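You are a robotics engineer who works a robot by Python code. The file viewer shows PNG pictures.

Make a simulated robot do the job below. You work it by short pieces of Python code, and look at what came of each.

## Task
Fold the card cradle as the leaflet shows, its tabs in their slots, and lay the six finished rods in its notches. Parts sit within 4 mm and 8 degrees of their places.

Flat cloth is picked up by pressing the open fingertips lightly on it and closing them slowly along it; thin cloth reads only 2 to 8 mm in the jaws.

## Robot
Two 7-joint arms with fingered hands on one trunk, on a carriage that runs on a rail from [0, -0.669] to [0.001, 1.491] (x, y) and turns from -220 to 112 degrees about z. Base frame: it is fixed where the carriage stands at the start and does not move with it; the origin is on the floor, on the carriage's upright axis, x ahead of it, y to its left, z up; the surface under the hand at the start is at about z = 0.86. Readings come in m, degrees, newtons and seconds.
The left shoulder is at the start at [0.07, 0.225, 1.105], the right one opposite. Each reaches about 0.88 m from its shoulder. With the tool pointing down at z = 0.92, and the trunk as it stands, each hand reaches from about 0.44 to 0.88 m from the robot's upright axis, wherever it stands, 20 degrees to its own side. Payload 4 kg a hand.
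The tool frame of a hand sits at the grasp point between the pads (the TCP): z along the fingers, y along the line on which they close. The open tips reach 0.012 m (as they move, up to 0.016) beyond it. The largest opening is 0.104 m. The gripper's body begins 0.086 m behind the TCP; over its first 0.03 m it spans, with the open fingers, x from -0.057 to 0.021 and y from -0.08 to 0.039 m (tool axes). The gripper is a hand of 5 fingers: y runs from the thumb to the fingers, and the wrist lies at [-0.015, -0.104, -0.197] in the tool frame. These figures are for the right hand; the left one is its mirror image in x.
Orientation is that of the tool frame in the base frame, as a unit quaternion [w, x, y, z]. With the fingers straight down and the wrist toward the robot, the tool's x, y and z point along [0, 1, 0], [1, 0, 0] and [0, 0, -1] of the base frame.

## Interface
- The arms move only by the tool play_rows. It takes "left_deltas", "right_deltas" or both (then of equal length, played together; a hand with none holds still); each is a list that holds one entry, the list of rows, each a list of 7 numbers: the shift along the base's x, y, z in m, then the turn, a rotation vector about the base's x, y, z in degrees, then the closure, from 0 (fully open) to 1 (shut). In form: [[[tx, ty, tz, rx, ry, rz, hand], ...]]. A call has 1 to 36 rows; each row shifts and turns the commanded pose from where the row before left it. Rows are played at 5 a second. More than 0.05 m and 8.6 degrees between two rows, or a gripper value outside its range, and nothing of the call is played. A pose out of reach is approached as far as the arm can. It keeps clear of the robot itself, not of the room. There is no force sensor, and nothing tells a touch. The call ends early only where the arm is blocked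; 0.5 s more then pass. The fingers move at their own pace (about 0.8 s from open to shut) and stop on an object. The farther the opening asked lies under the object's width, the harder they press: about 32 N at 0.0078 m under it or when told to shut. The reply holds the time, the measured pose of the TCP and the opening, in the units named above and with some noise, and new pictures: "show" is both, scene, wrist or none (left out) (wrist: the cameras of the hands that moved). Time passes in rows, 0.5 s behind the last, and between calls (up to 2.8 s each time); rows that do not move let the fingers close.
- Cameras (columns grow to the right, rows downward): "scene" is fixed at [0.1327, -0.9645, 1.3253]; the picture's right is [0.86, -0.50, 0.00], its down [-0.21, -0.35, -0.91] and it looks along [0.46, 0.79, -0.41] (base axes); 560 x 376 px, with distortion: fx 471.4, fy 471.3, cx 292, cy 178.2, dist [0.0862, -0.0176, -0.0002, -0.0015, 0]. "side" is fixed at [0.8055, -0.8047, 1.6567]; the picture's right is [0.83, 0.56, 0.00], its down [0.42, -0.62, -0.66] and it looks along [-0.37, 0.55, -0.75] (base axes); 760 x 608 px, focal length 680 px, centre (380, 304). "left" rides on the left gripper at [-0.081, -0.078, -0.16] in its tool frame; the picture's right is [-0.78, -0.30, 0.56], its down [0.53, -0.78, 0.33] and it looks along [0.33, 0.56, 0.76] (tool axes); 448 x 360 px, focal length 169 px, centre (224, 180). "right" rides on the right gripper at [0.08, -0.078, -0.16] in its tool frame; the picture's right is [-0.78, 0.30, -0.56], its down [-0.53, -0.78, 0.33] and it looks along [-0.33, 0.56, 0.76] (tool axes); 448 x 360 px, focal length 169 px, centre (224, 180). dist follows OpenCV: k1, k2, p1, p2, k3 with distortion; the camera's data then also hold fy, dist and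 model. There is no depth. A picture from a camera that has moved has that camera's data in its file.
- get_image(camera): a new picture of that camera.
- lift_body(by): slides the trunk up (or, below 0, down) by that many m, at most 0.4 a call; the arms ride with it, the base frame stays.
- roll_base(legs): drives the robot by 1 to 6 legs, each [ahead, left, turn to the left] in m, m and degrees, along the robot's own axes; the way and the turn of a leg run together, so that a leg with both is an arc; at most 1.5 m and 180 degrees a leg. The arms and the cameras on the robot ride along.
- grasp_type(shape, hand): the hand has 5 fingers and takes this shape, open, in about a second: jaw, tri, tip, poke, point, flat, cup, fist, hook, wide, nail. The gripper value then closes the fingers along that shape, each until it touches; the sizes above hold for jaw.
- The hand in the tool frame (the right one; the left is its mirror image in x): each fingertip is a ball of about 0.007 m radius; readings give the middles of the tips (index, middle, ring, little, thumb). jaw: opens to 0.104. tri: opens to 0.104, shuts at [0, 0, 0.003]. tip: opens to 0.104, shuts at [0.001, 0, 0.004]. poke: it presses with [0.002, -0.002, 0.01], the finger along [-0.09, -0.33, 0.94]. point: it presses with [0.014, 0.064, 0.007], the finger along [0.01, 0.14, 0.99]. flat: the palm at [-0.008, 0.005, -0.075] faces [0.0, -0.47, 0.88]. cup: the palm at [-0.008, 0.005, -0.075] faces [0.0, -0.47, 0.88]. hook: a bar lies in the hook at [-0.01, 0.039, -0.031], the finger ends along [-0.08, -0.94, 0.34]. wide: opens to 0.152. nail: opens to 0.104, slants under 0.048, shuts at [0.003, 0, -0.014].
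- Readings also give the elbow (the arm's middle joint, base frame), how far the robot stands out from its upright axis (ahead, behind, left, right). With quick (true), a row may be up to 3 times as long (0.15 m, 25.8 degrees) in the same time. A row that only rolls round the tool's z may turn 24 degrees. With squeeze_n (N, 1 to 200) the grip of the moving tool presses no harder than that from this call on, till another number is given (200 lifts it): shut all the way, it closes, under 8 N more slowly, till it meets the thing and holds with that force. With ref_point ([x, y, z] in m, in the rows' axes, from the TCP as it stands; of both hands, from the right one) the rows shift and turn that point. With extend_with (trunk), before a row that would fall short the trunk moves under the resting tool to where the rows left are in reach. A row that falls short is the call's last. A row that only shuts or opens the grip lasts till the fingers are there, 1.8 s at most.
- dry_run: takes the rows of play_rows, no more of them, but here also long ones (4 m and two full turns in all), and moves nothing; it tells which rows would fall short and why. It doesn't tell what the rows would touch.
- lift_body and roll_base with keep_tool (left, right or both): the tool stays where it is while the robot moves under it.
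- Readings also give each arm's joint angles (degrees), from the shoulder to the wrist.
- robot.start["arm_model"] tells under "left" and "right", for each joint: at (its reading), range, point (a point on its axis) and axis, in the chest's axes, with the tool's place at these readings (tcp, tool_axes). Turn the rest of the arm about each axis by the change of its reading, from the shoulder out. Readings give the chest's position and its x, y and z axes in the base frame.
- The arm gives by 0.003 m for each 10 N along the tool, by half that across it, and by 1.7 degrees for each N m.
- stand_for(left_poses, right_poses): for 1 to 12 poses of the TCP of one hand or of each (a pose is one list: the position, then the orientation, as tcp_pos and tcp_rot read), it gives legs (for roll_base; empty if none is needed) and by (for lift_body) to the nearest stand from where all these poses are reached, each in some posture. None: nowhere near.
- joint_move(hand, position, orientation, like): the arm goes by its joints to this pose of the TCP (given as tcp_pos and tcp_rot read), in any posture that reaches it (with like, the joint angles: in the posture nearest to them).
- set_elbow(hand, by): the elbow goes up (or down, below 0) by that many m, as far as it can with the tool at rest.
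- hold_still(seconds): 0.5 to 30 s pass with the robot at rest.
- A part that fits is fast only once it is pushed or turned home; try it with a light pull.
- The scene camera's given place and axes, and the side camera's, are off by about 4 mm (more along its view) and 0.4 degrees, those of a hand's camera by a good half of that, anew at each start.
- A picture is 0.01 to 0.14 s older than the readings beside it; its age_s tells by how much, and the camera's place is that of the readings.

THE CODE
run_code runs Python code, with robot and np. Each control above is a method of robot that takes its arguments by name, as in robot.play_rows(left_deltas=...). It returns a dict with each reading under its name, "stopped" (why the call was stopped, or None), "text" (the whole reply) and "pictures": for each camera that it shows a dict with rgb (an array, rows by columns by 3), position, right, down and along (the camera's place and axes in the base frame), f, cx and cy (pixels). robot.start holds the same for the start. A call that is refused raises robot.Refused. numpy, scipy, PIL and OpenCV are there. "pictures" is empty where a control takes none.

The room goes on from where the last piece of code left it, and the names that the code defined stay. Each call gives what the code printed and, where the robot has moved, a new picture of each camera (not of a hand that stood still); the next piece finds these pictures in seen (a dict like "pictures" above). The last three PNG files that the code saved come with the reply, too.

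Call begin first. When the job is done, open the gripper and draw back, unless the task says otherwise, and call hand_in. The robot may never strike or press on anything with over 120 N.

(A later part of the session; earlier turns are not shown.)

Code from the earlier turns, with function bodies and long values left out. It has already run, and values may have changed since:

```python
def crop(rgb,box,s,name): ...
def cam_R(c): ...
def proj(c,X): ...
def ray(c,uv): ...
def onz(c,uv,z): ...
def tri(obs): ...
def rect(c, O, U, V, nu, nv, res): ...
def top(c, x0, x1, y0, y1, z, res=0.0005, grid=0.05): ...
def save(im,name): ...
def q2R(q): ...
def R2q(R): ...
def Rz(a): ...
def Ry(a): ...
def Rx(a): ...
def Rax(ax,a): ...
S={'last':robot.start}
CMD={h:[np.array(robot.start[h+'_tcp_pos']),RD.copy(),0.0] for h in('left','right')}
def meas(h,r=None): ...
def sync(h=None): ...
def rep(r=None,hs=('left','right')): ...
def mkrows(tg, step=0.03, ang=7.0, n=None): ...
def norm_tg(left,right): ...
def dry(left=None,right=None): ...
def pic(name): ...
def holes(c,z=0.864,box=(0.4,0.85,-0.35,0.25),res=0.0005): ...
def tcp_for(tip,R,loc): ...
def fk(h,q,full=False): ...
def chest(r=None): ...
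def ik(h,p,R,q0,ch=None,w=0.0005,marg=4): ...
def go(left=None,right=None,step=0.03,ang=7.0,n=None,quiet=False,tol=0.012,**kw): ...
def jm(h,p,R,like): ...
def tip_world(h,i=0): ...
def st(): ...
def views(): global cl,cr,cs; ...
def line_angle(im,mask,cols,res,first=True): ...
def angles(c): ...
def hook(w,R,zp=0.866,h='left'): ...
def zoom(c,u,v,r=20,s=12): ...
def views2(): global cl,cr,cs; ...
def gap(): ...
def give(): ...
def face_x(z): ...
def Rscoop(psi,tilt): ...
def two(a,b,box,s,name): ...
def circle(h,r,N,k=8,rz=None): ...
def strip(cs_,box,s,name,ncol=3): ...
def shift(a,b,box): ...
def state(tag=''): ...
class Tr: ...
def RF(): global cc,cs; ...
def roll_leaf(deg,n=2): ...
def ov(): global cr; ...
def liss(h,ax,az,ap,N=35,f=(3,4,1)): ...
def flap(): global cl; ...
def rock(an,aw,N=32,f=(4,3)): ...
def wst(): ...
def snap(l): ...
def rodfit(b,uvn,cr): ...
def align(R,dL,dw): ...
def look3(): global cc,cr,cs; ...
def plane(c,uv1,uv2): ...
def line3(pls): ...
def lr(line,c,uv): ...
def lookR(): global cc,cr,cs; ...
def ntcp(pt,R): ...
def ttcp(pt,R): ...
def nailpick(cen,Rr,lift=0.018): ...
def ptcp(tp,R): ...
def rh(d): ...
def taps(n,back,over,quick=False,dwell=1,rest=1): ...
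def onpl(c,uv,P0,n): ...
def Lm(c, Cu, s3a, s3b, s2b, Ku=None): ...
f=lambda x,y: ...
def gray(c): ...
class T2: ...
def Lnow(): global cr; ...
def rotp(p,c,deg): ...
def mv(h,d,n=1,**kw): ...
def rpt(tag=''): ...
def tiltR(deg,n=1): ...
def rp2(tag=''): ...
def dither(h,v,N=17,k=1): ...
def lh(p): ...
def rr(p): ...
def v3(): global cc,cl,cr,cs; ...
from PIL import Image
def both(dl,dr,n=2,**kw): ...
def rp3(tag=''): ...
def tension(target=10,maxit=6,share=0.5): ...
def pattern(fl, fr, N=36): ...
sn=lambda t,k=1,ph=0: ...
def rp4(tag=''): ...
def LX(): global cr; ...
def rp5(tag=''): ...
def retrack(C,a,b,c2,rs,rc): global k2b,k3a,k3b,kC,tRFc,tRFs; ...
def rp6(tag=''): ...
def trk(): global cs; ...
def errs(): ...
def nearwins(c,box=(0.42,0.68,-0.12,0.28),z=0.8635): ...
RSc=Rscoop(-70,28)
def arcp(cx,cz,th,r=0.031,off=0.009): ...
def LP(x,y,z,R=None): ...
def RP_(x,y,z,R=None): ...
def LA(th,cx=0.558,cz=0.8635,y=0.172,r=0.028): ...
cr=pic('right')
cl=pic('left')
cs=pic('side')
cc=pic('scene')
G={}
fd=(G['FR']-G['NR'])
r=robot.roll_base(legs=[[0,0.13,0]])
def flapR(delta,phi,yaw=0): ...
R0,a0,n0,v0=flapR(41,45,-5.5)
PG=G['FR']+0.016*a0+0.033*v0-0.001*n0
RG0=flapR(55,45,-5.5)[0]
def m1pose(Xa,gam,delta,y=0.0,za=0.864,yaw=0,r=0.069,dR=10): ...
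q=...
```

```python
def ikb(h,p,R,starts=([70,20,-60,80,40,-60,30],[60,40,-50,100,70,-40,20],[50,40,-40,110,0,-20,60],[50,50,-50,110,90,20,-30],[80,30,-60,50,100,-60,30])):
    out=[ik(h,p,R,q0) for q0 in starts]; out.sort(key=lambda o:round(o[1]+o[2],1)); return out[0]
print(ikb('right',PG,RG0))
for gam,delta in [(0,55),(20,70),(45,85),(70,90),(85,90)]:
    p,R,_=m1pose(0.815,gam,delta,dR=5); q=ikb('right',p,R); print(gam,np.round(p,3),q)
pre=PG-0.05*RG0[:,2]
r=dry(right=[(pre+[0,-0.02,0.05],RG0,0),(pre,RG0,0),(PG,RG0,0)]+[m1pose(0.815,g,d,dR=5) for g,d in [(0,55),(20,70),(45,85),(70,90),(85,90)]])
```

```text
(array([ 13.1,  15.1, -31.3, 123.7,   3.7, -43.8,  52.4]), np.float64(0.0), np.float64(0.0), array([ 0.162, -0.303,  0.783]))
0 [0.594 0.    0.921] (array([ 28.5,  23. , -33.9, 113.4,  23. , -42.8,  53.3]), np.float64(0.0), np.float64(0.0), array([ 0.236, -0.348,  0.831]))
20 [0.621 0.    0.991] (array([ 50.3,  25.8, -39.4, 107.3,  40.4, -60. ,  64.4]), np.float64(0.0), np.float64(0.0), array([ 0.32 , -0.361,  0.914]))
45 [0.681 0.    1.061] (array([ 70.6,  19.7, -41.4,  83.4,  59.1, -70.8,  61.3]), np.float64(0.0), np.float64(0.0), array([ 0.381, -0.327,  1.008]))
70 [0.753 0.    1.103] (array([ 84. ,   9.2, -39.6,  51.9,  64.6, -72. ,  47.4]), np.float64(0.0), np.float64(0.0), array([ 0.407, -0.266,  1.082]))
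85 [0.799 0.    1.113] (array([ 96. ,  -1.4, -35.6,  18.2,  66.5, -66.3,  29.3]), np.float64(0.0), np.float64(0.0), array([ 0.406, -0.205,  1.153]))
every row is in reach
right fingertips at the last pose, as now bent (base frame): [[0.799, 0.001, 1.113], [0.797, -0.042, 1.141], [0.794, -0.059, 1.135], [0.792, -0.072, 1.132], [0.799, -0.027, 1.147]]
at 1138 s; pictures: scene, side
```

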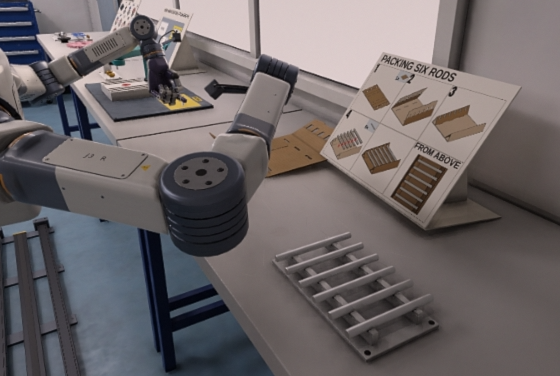

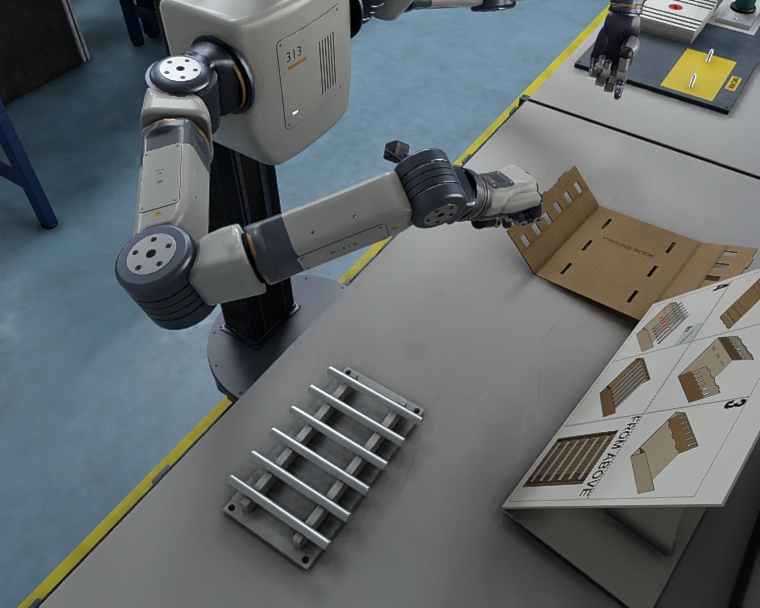

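```python
go(right=(pre+[-0.01,-0.03,0.06],RG0,0),step=0.025)
S['last']=robot.grasp_type(shape='jaw',hand='right')
go(right=(None,None,0.62),n=3,quiet=True)
go(right=(pre,RG0,0.62),step=0.012)
cr=pic('right'); cs=pic('side'); crop(cr['rgb'],(100,80,380,340),4,'c.png'); crop(cs['rgb'],(440,170,620,310),6,'a.png')
```

```text
right p [ 0.5045 -0.0538  0.9941] err mm [-1.1 -2.2 -0.5] rot err [ 0.1 -0.1  0.2] w 0.0001 q [40.4, 48.8, -49.4, 138.4, 6.1, -51.9, 91.7] elb [0.2326, -0.4719, 0.9296]
t 1141.3 stopped None chest [0.0009, -0.0019, 1.1007]
right p [ 0.516  -0.0227  0.9342] err mm [ 0.4 -1.1 -0.4] rot err [ 0.2 -0.2  0.4] w 0.0384 q [33.1, 41.8, -53.1, 131.9, -6.4, -47.7, 92.2] elb [0.2251, -0.4383, 0.886]
t 1146.6 stopped None chest [0.0009, -0.002, 1.1006]
at 1147 s; pictures: scene, right, side, c.png, a.png
```

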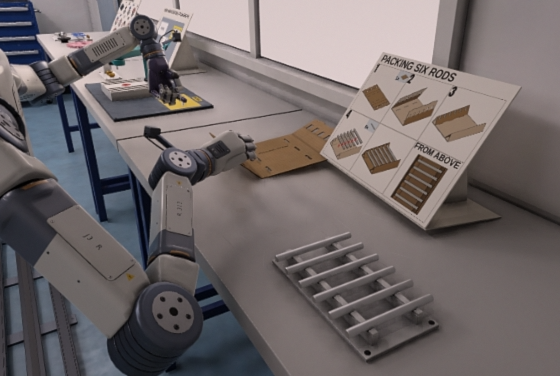

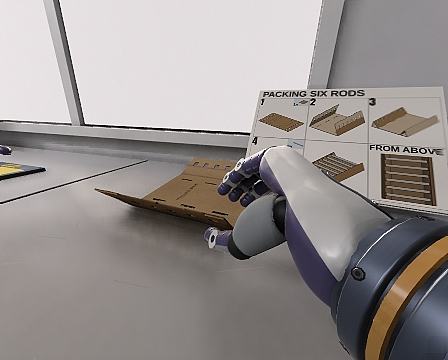

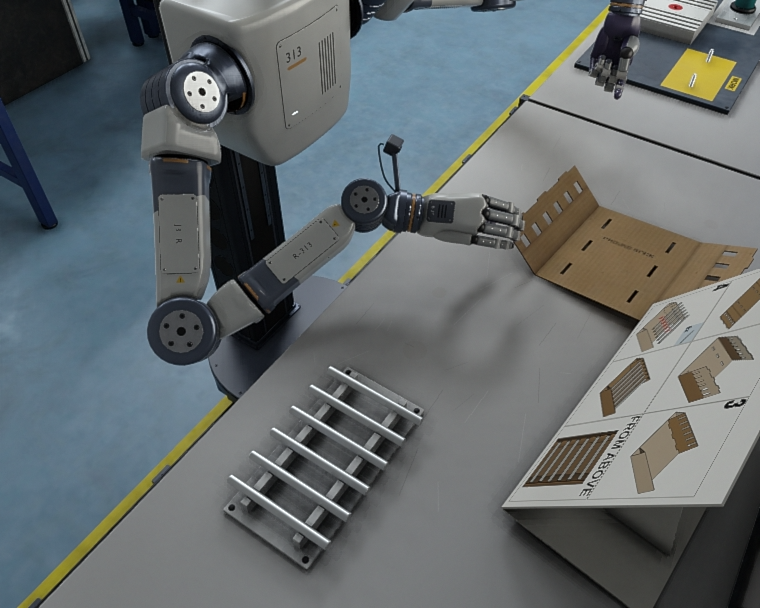

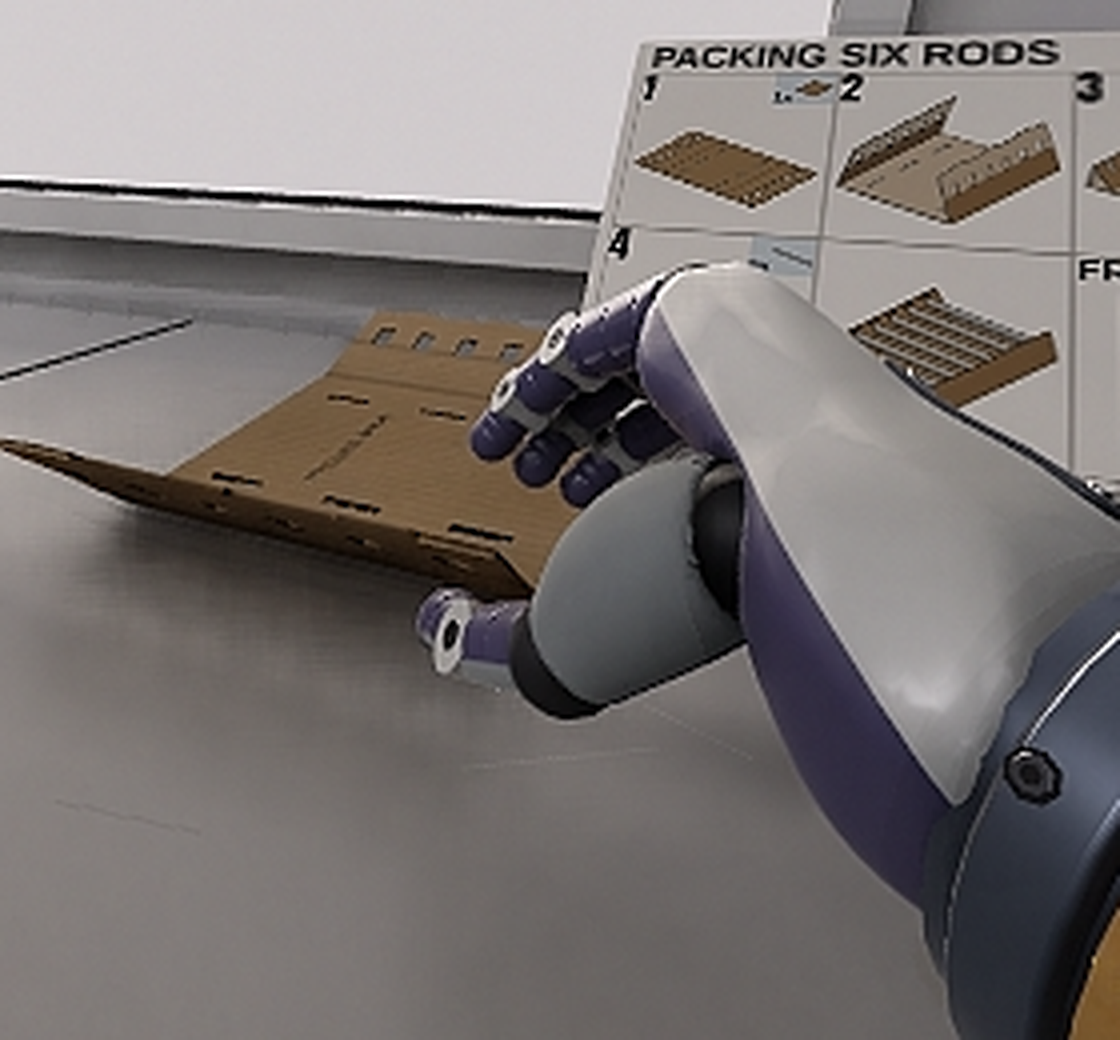

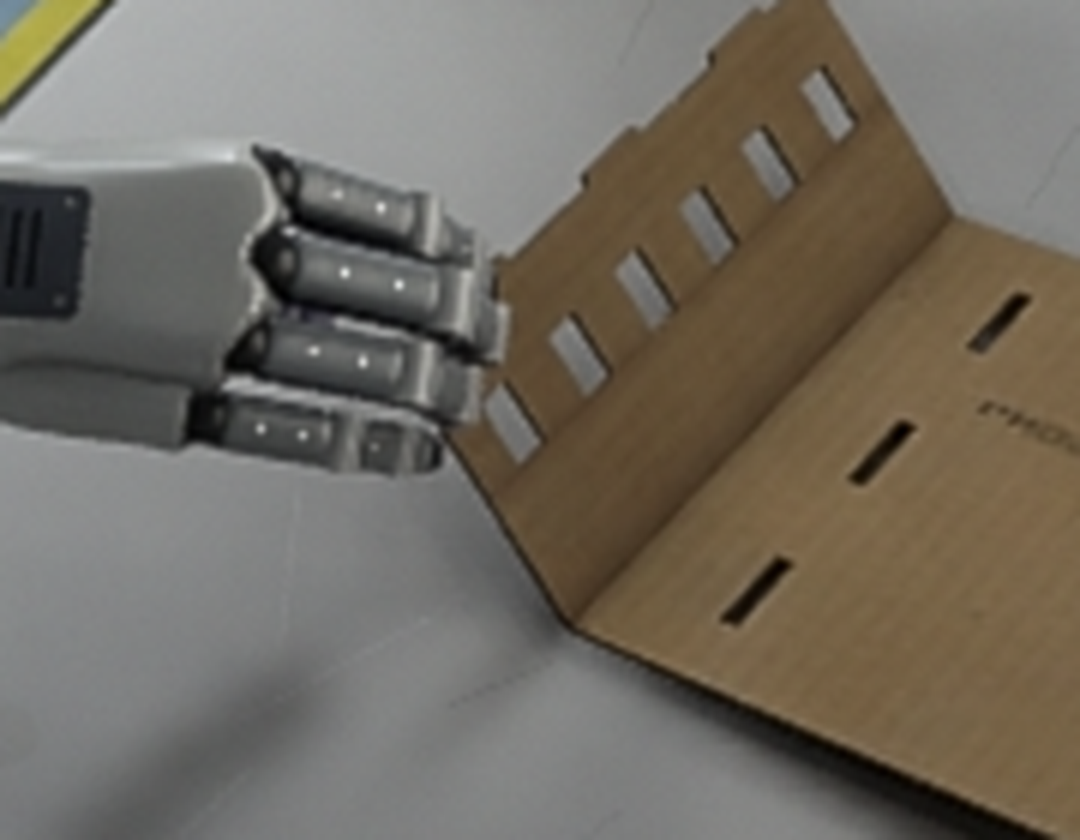

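```python
S['last']=robot.set_elbow(hand='right',by=0.06); rep(hs=['right'])
PG2=PG+[0.004,0.0,0.003]
go(right=(PG2,RG0,0.62),step=0.01,quiet=True)
go(right=(PG2,RG0,0.9),n=4,quiet=True); go(right=(PG2,RG0,1.0),n=2); print(S['last']['right_fingertips'])
cr=pic('right'); cs=pic('side'); cl=pic('left'); crop(cr['rgb'],(100,80,380,340),4,'c.png'); crop(cs['rgb'],(490,150,760,340),5,'a.png'); crop(cl['rgb'],(240,190,448,350),6,'b.png')
```

```text
right p [ 0.5162 -0.0224  0.9341] err mm [ 0.6 -0.8 -0.5] rot err [ 0.2 -0.2  0.2] w 0.0384 q [48.7, 47.7, -70.5, 131.9, -12.8, -50.0, 109.4] elb [0.254, -0.4614, 0.9448]
t 1147.6 stopped None chest [0.0001, -0.0003, 1.0984]
right p [0.544  0.0106 0.9091] err mm [ 0.8 -1.1  0.5] rot err [ 0.2 -0.4 -0.1] w 0.0057 q [47.9, 39.9, -72.0, 123.2, -16.7, -48.7, 109.7] elb [0.2786, -0.4292, 0.9223]
t 1152.8 stopped None chest [-0.0, -0.0011, 1.1008]
[[0.006, 0.0092, 0.0025], [-0.011, 0.0099, 0.0031], [-0.0283, 0.0095, -0.0003], [-0.0426, 0.0077, -0.0124], [0.0009, -0.0034, 0.0001]]
at 1153 s; pictures: scene, right, side, c.png, a.png, b.png
```

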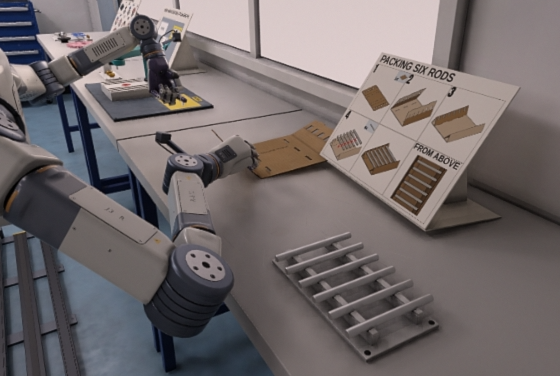

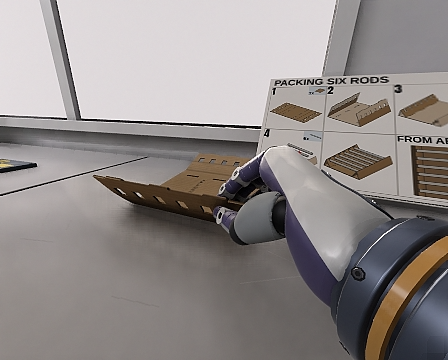

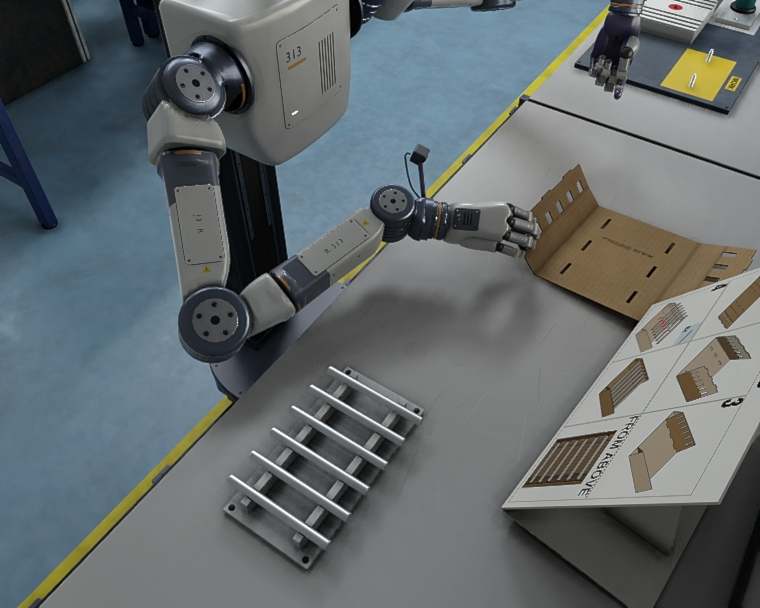

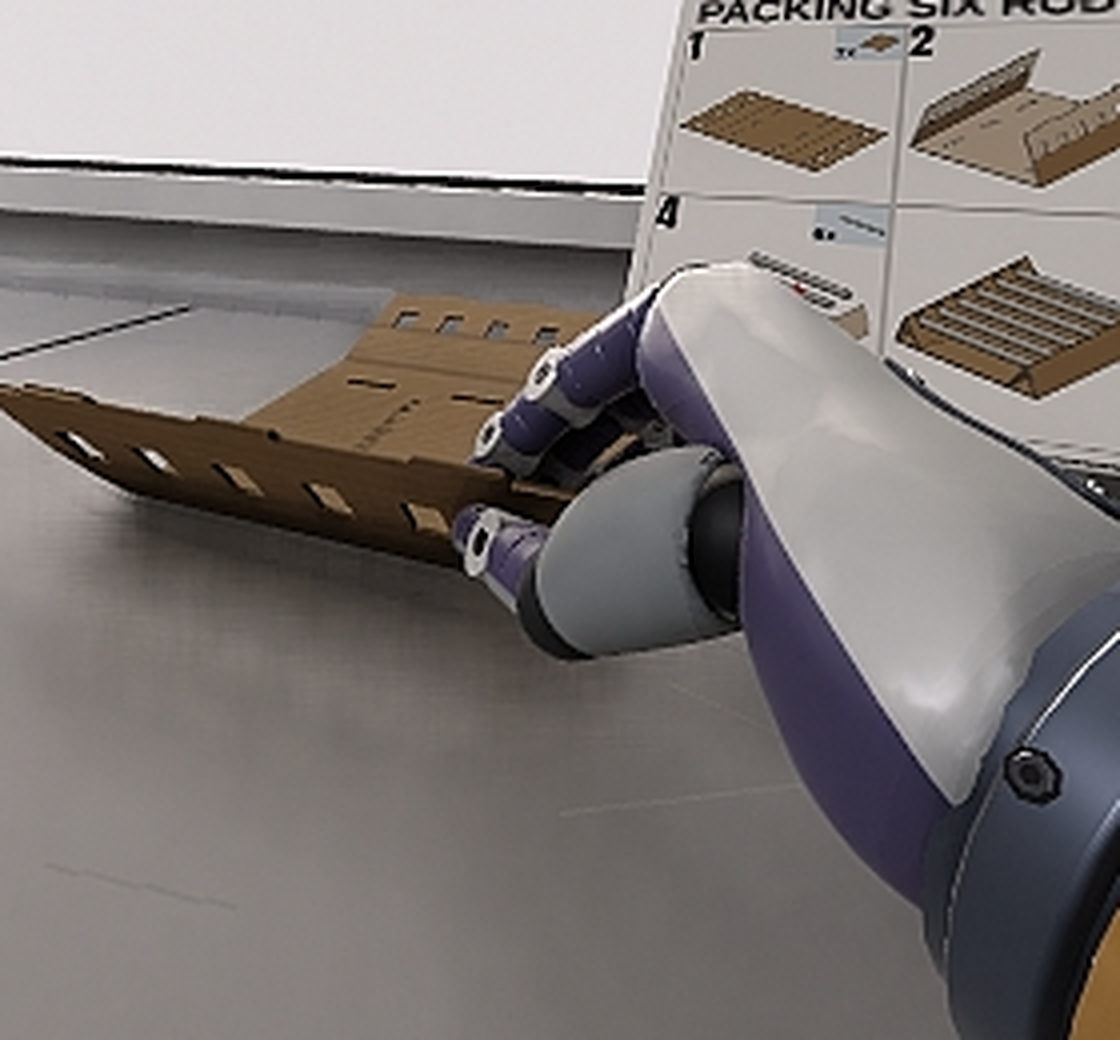

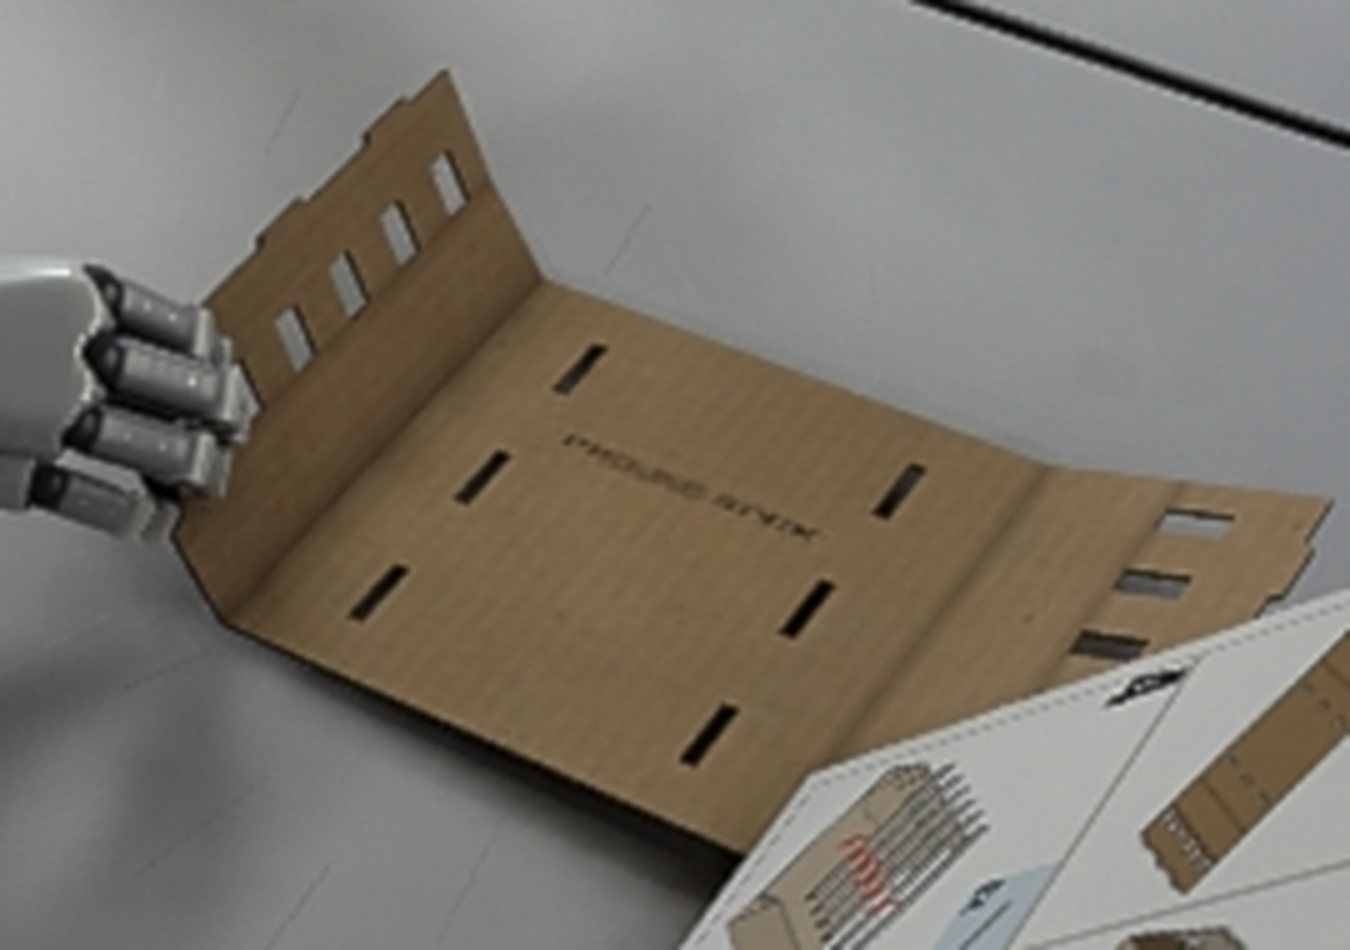

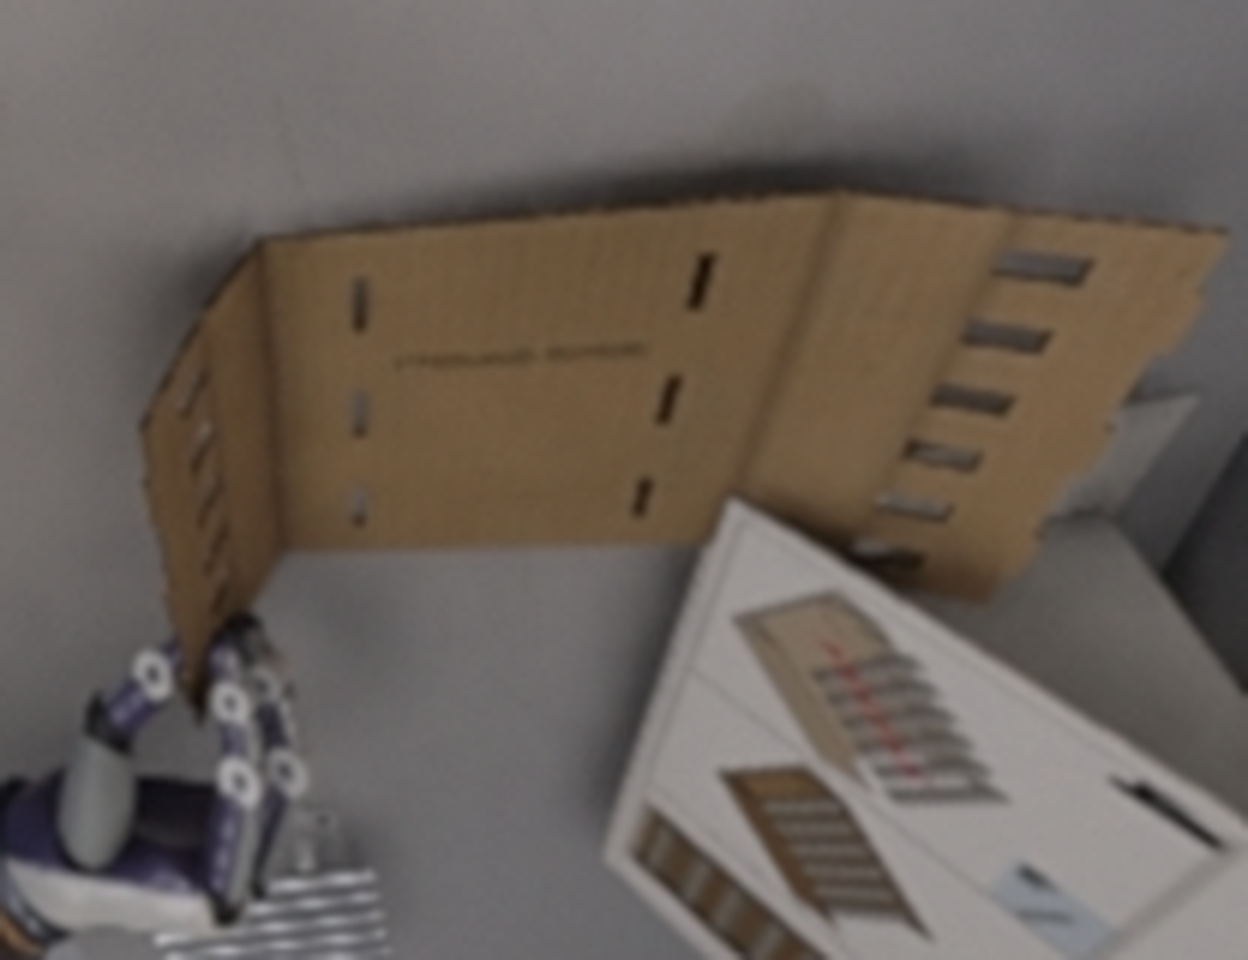

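```python
go(left=([0.68,0.30,0.945],RSc,0),step=0.025,quiet=True)
cs=pic('side'); cc=pic('scene')
tRFs=T2(cs,(502.5,507),8); tRFc=T2(cc,(426,229.5),8); tTRs=T2(cs,(720,504.5),8); tTRc=T2(cc,(521,86),8); tTLc=T2(cc,(381,52),8); tCs=T2(cs,(651.7,304.7),7)
def leaf():
    global cs,cc
    cs=pic('side'); cc=pic('scene')
    rf=tri([(cs,tRFs(cs)),(cc,tRFc(cc))])[0]; tr=tri([(cs,tTRs(cs)),(cc,tTRc(cc))])[0]
    return 'RF %s TR %s TLpx %s Cpx %s'%(np.round(rf,3),np.round(tr,3),np.round(tTLc(cc),1),np.round(tCs(cs),1))
print(leaf())
p0=CMD['right'][0].copy()
for k in range(1,7):
    R=flapR(55+1.5*k,45,-5.5+0.9*k)[0]
    go(right=(p0+[0.011*k,-0.004*k,0.001*k],R,1.0),n=3,quiet=True); print(k,errs()[1],leaf())
cl=pic('left'); Image.fromarray(cl['rgb']).resize((1344,1080),Image.LANCZOS).save('b.png')
```

```text
RF [ 0.729 -0.427  0.88 ] TR [ 0.901 -0.443  1.127] TLpx [381.  52.] Cpx [651.7 304.7]
1 [-2.1 -2.   2.1] RF [ 0.733 -0.429  0.88 ] TR [ 0.905 -0.445  1.127] TLpx [383.2  52. ] Cpx [654.2 306.4]
2 [-0.9 -2.6  2.3] RF [ 0.742 -0.434  0.881] TR [ 0.914 -0.45   1.127] TLpx [388.2  51.8] Cpx [660. 311.]
3 [-3.4 -0.1  4.9] RF [ 0.747 -0.436  0.877] TR [ 0.914 -0.453  1.127] TLpx [388.8  52.2] Cpx [662.  315.4]
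4 [-2.4  1.7  6.2] RF [ 0.748 -0.438  0.874] TR [ 0.911 -0.454  1.126] TLpx [387.8  52.5] Cpx [662.2 317.7]
5 [-2.7  1.7  8.1] RF [ 0.751 -0.439  0.871] TR [ 0.908 -0.454  1.125] TLpx [386.8  53. ] Cpx [662.2 320.4]
6 [-2.1  1.7  7.9] RF [ 0.753 -0.442  0.87 ] TR [ 0.906 -0.456  1.125] TLpx [386.2  53.5] Cpx [662. 323.]
at 1162 s; pictures: scene, right, left, side, b.png
```

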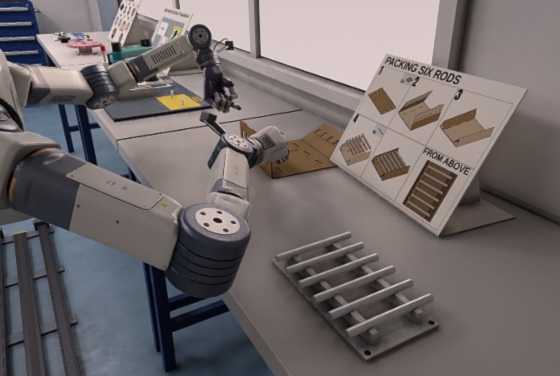

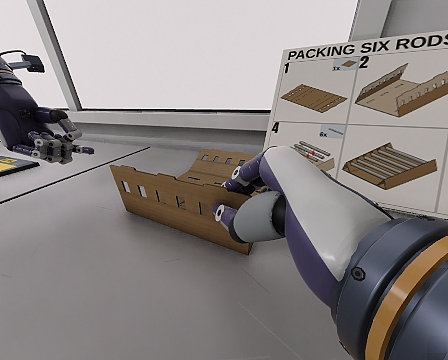

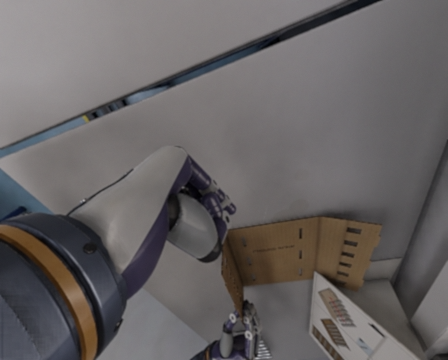

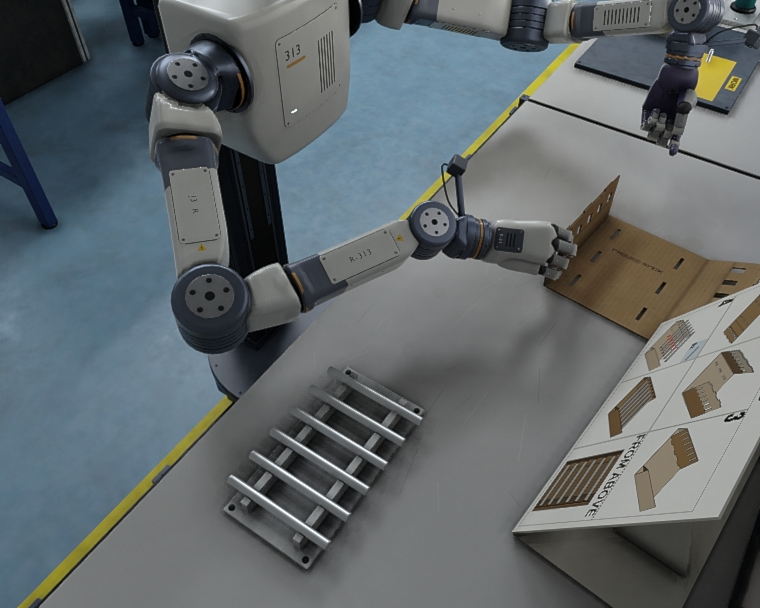

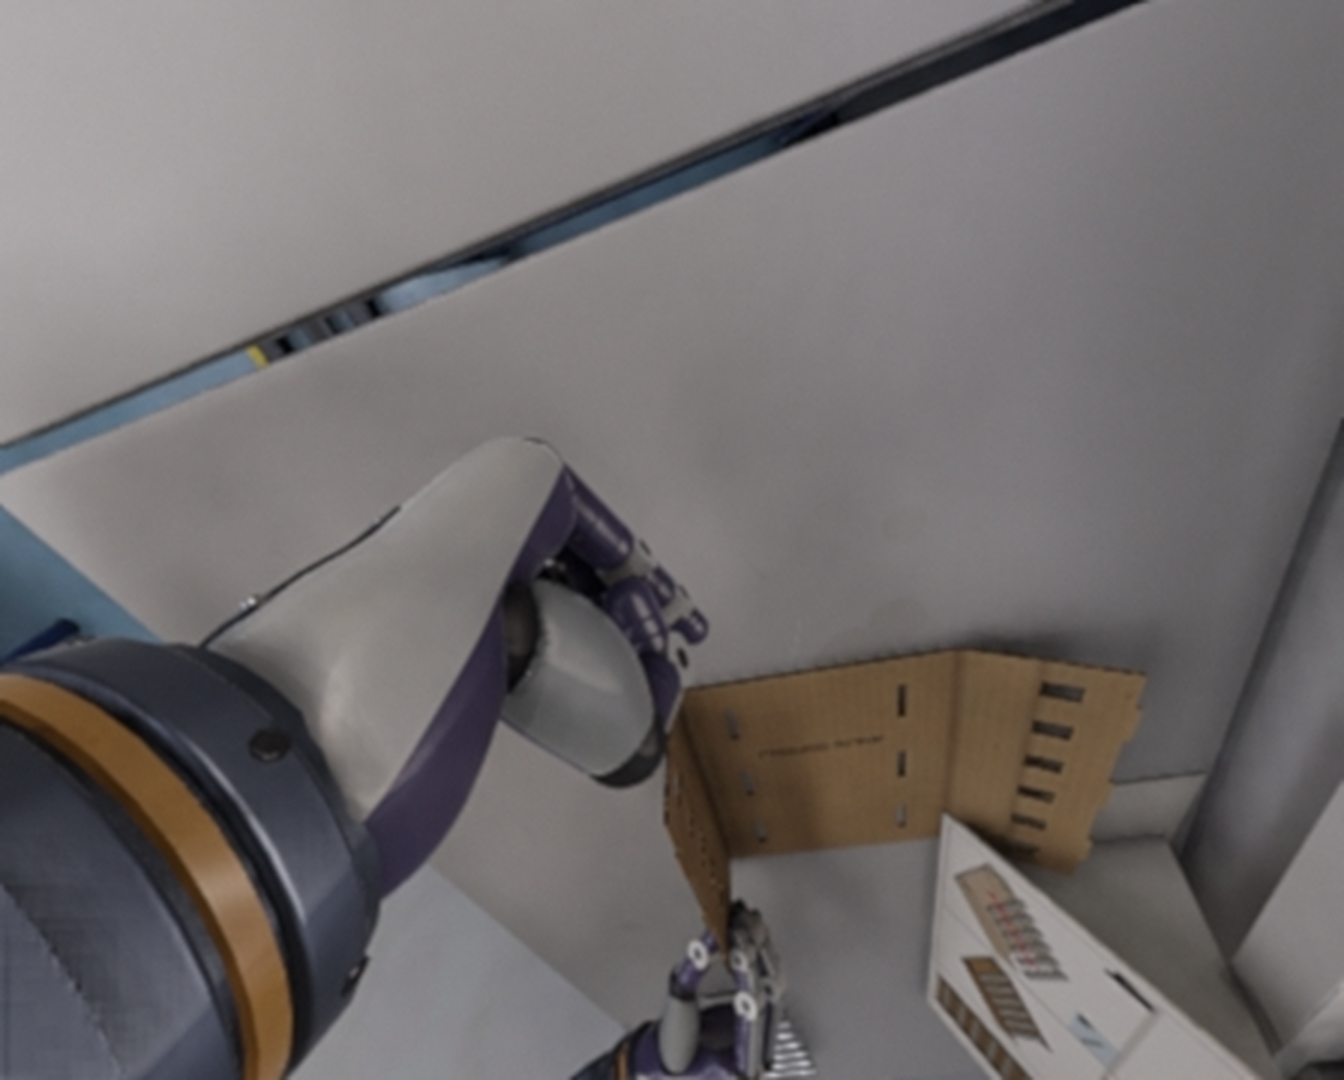

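```python
Xa=0.797
ims=[];ims2=[]
def step(gam,delta,hd,y=-0.008,Xa_=None,za=0.866):
    p,_,_=m1pose(Xa if Xa_ is None else Xa_,gam,delta,y=y,za=za); R=flapR(hd,45,-4)[0]
    go(right=(p,R,1.0),step=0.008,ang=3,quiet=True,tol=0.02); print(gam,np.round(p,3),errs()[1],S['last']['right_gripper_width'],leaf()); ims.append(pic('left')); ims2.append(cc)
for gam,delta,hd in [(0,82,75),(10,85,85),(20,88,92),(30,90,97)]:
    step(gam,delta,hd)
strip(ims,(200,180,440,360),3,'b.png',2)
```

```text
0 [ 0.606 -0.008  0.934] [ 1.4 -2.2  1.1] 0.0044 RF [ 0.753 -0.442  0.871] TR [ 0.907 -0.456  1.125] TLpx [386.8  53.5] Cpx [661.7 322.4]
10 [ 0.613 -0.008  0.966] [ 0.5 -1.6  0.1] 0.0037 RF [ 0.749 -0.441  0.874] TR [ 0.912 -0.456  1.126] TLpx [388.8  52.8] Cpx [661.2 318.7]
20 [ 0.625 -0.008  0.997] [ 0.9 -2.  -0.4] 0.0038 RF [ 0.747 -0.44   0.877] TR [ 0.913 -0.456  1.126] TLpx [389.5  52.2] Cpx [661.2 317.4]
30 [ 0.64  -0.008  1.026] [ 2.3 -2.9 -1.1] 0.0036 RF [ 0.745 -0.439  0.878] TR [ 0.914 -0.456  1.127] TLpx [390.   52.2] Cpx [662.  315.7]
at 1171 s; pictures: scene, right, side, b.png
```

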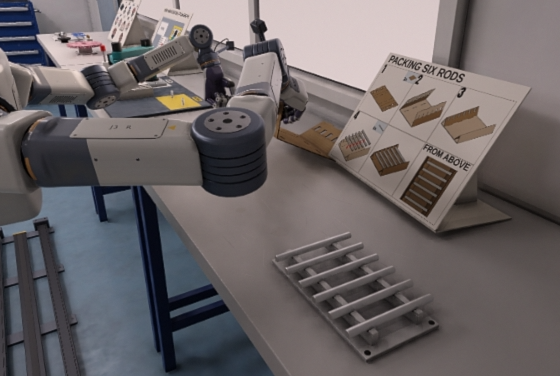

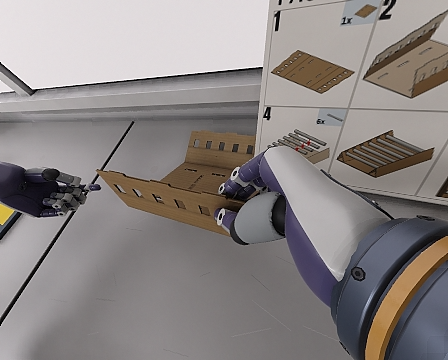

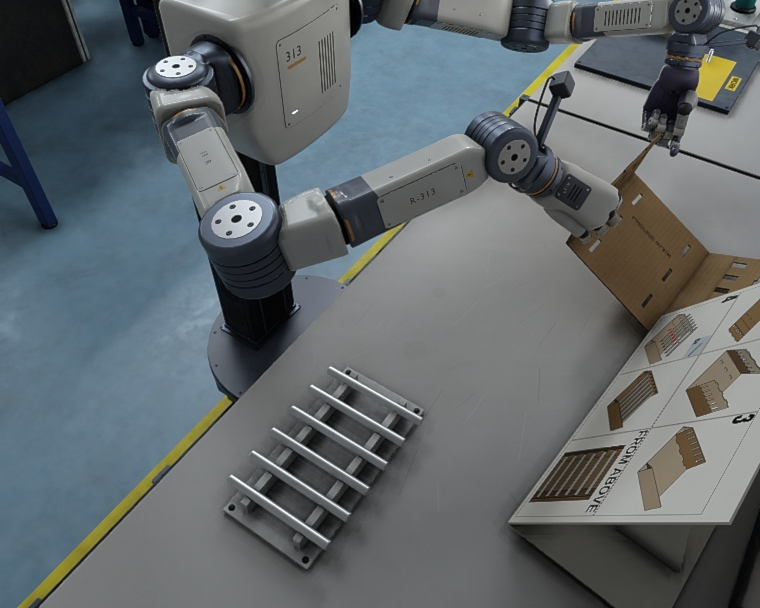

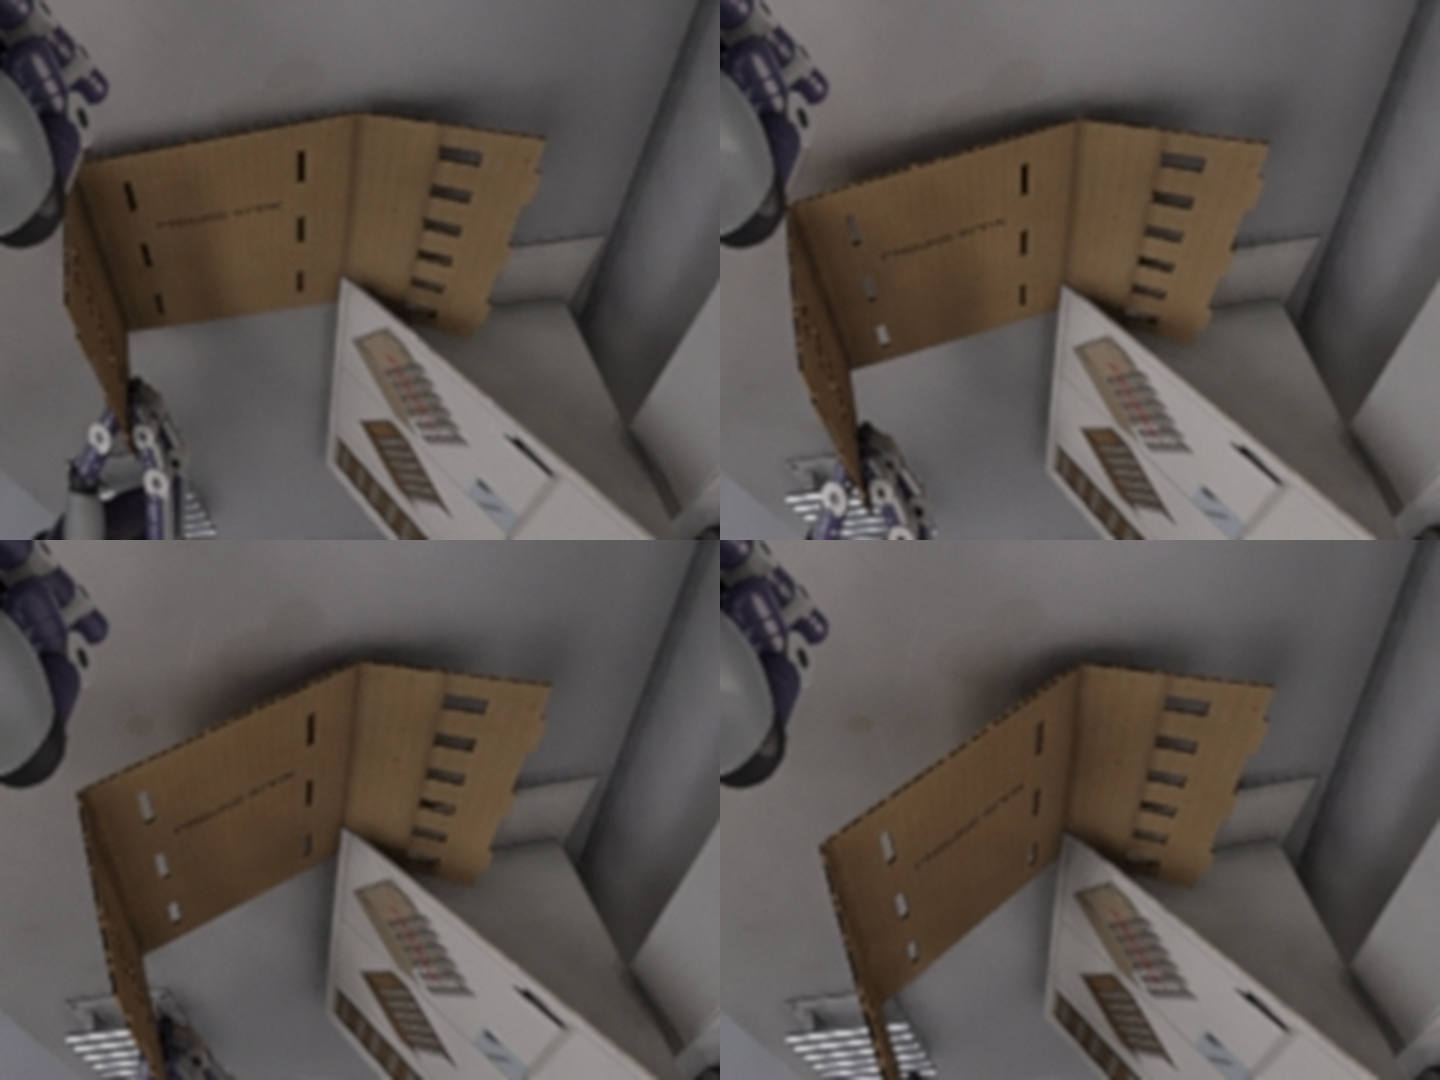

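```python
ims=[];ims2=[]
for gam,delta,hd in [(40,92,98),(50,94,98),(60,95,98),(70,95,98)]:
    step(gam,delta,hd)
strip(ims,(230,190,410,340),4,'b.png',2)
```

```text
40 [ 0.661 -0.008  1.051] [ 1.3 -2.9 -2. ] 0.0043 RF [ 0.739 -0.437  0.886] TR [ 0.918 -0.457  1.128] TLpx [392.8  51.5] Cpx [662.4 311.2]
50 [ 0.685 -0.008  1.073] [-0.9  0.   0.2] 0.0039 RF [ 0.743 -0.42   0.889] TR [ 0.925 -0.459  1.128] TLpx [398.2  51. ] Cpx [664.4 303.2]
60 [ 0.713 -0.008  1.091] [ 0.1 -2.3  0.1] 0.0036 RF [ 0.746 -0.395  0.875] TR [ 0.933 -0.451  1.117] TLpx [407.   51.8] Cpx [668.7 308.2]
70 [ 0.741 -0.008  1.105] [ 0.1 -2.3 -1.5] 0.0038 RF [ 0.749 -0.374  0.882] TR [ 0.927 -0.454  1.133] TLpx [417.   50.8] Cpx [677.4 298.2]
at 1180 s; pictures: scene, right, side, b.png
```

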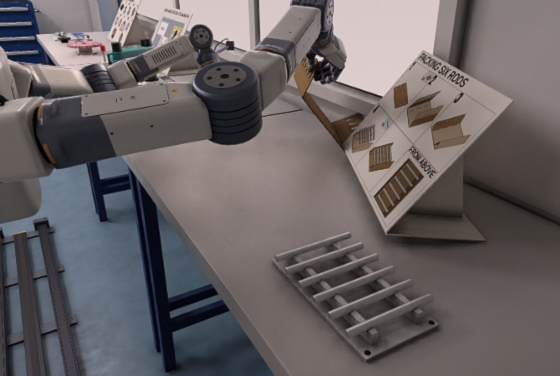

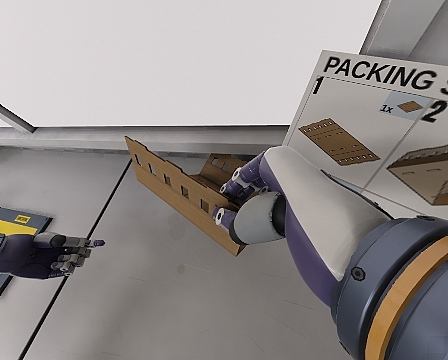

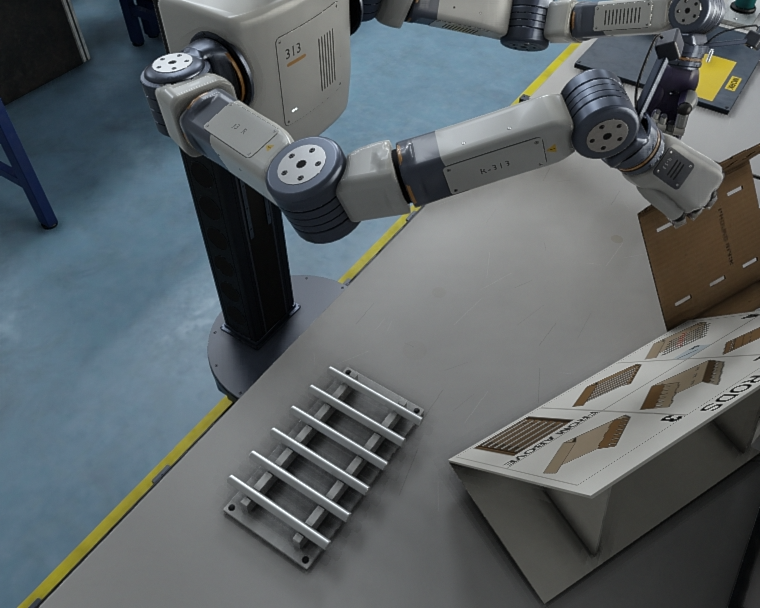

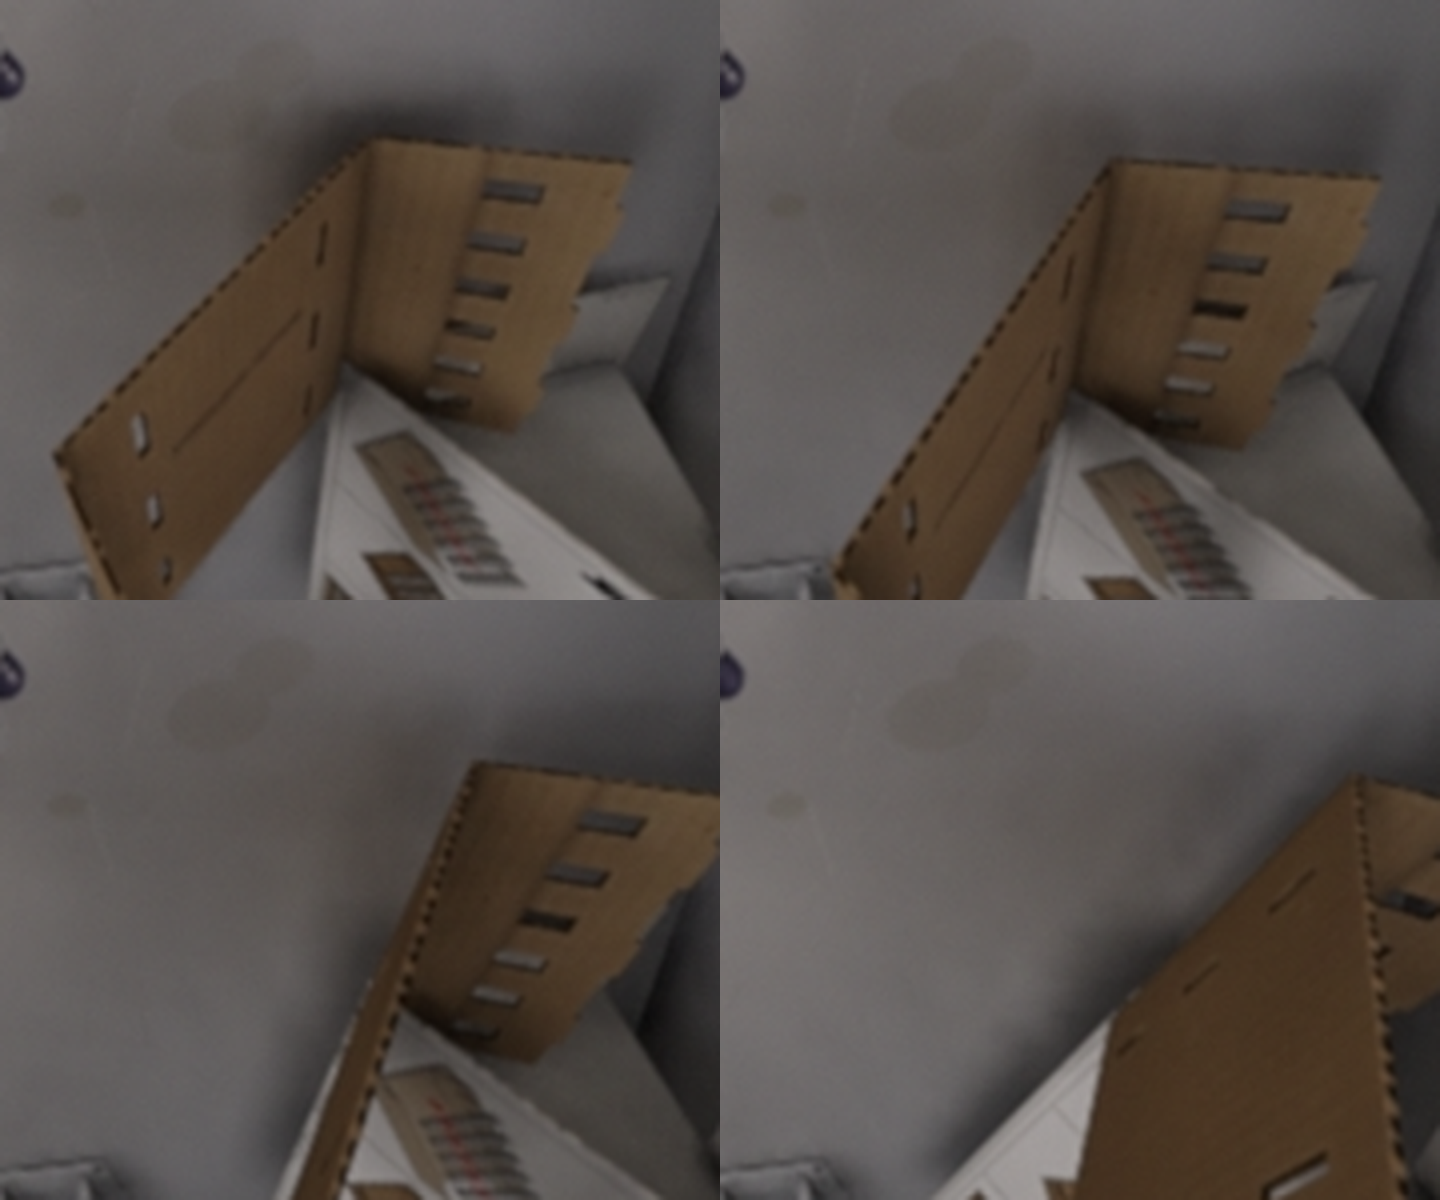

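```python
cs=pic('side'); cc=pic('scene'); cl=pic('left'); cr=pic('right')
for n,obs in [('RF',[(cs,(448.5,461)),(cc,(386,233))]),('TR',[(cs,(592.5,496)),(cc,(511.5,97))]),('TL',[(cr,(322,50)),(cc,(424,51))]),('footR',[(cs,(546,603)),(cc,(486,240))])]:
    X,e=tri(obs); G[n]=X; print(n,np.round(X,4),np.round(e,1).tolist())
crop(cs['rgb'],(620,140,760,360),6,'a.png'); crop(cc['rgb'],(280,40,420,180),8,'b.png'); Image.fromarray(cl['rgb']).resize((1344,1080),Image.LANCZOS).save('c.png')
```

```text
RF [ 0.6459 -0.4139  0.889 ] [[-0.1, 1.3], [-0.7, -0.6]]
TR [ 0.8097 -0.495   1.13  ] [[0.0, -2.3], [1.0, 0.6]]
TL [ 0.9902 -0.1181  1.1384] [[-0.8, 2.4], [0.6, -1.1]]
footR [ 0.8193 -0.4912  0.8624] [[-0.0, 0.5], [-0.2, -0.2]]
at 1183 s; pictures: a.png, b.png, c.png
```

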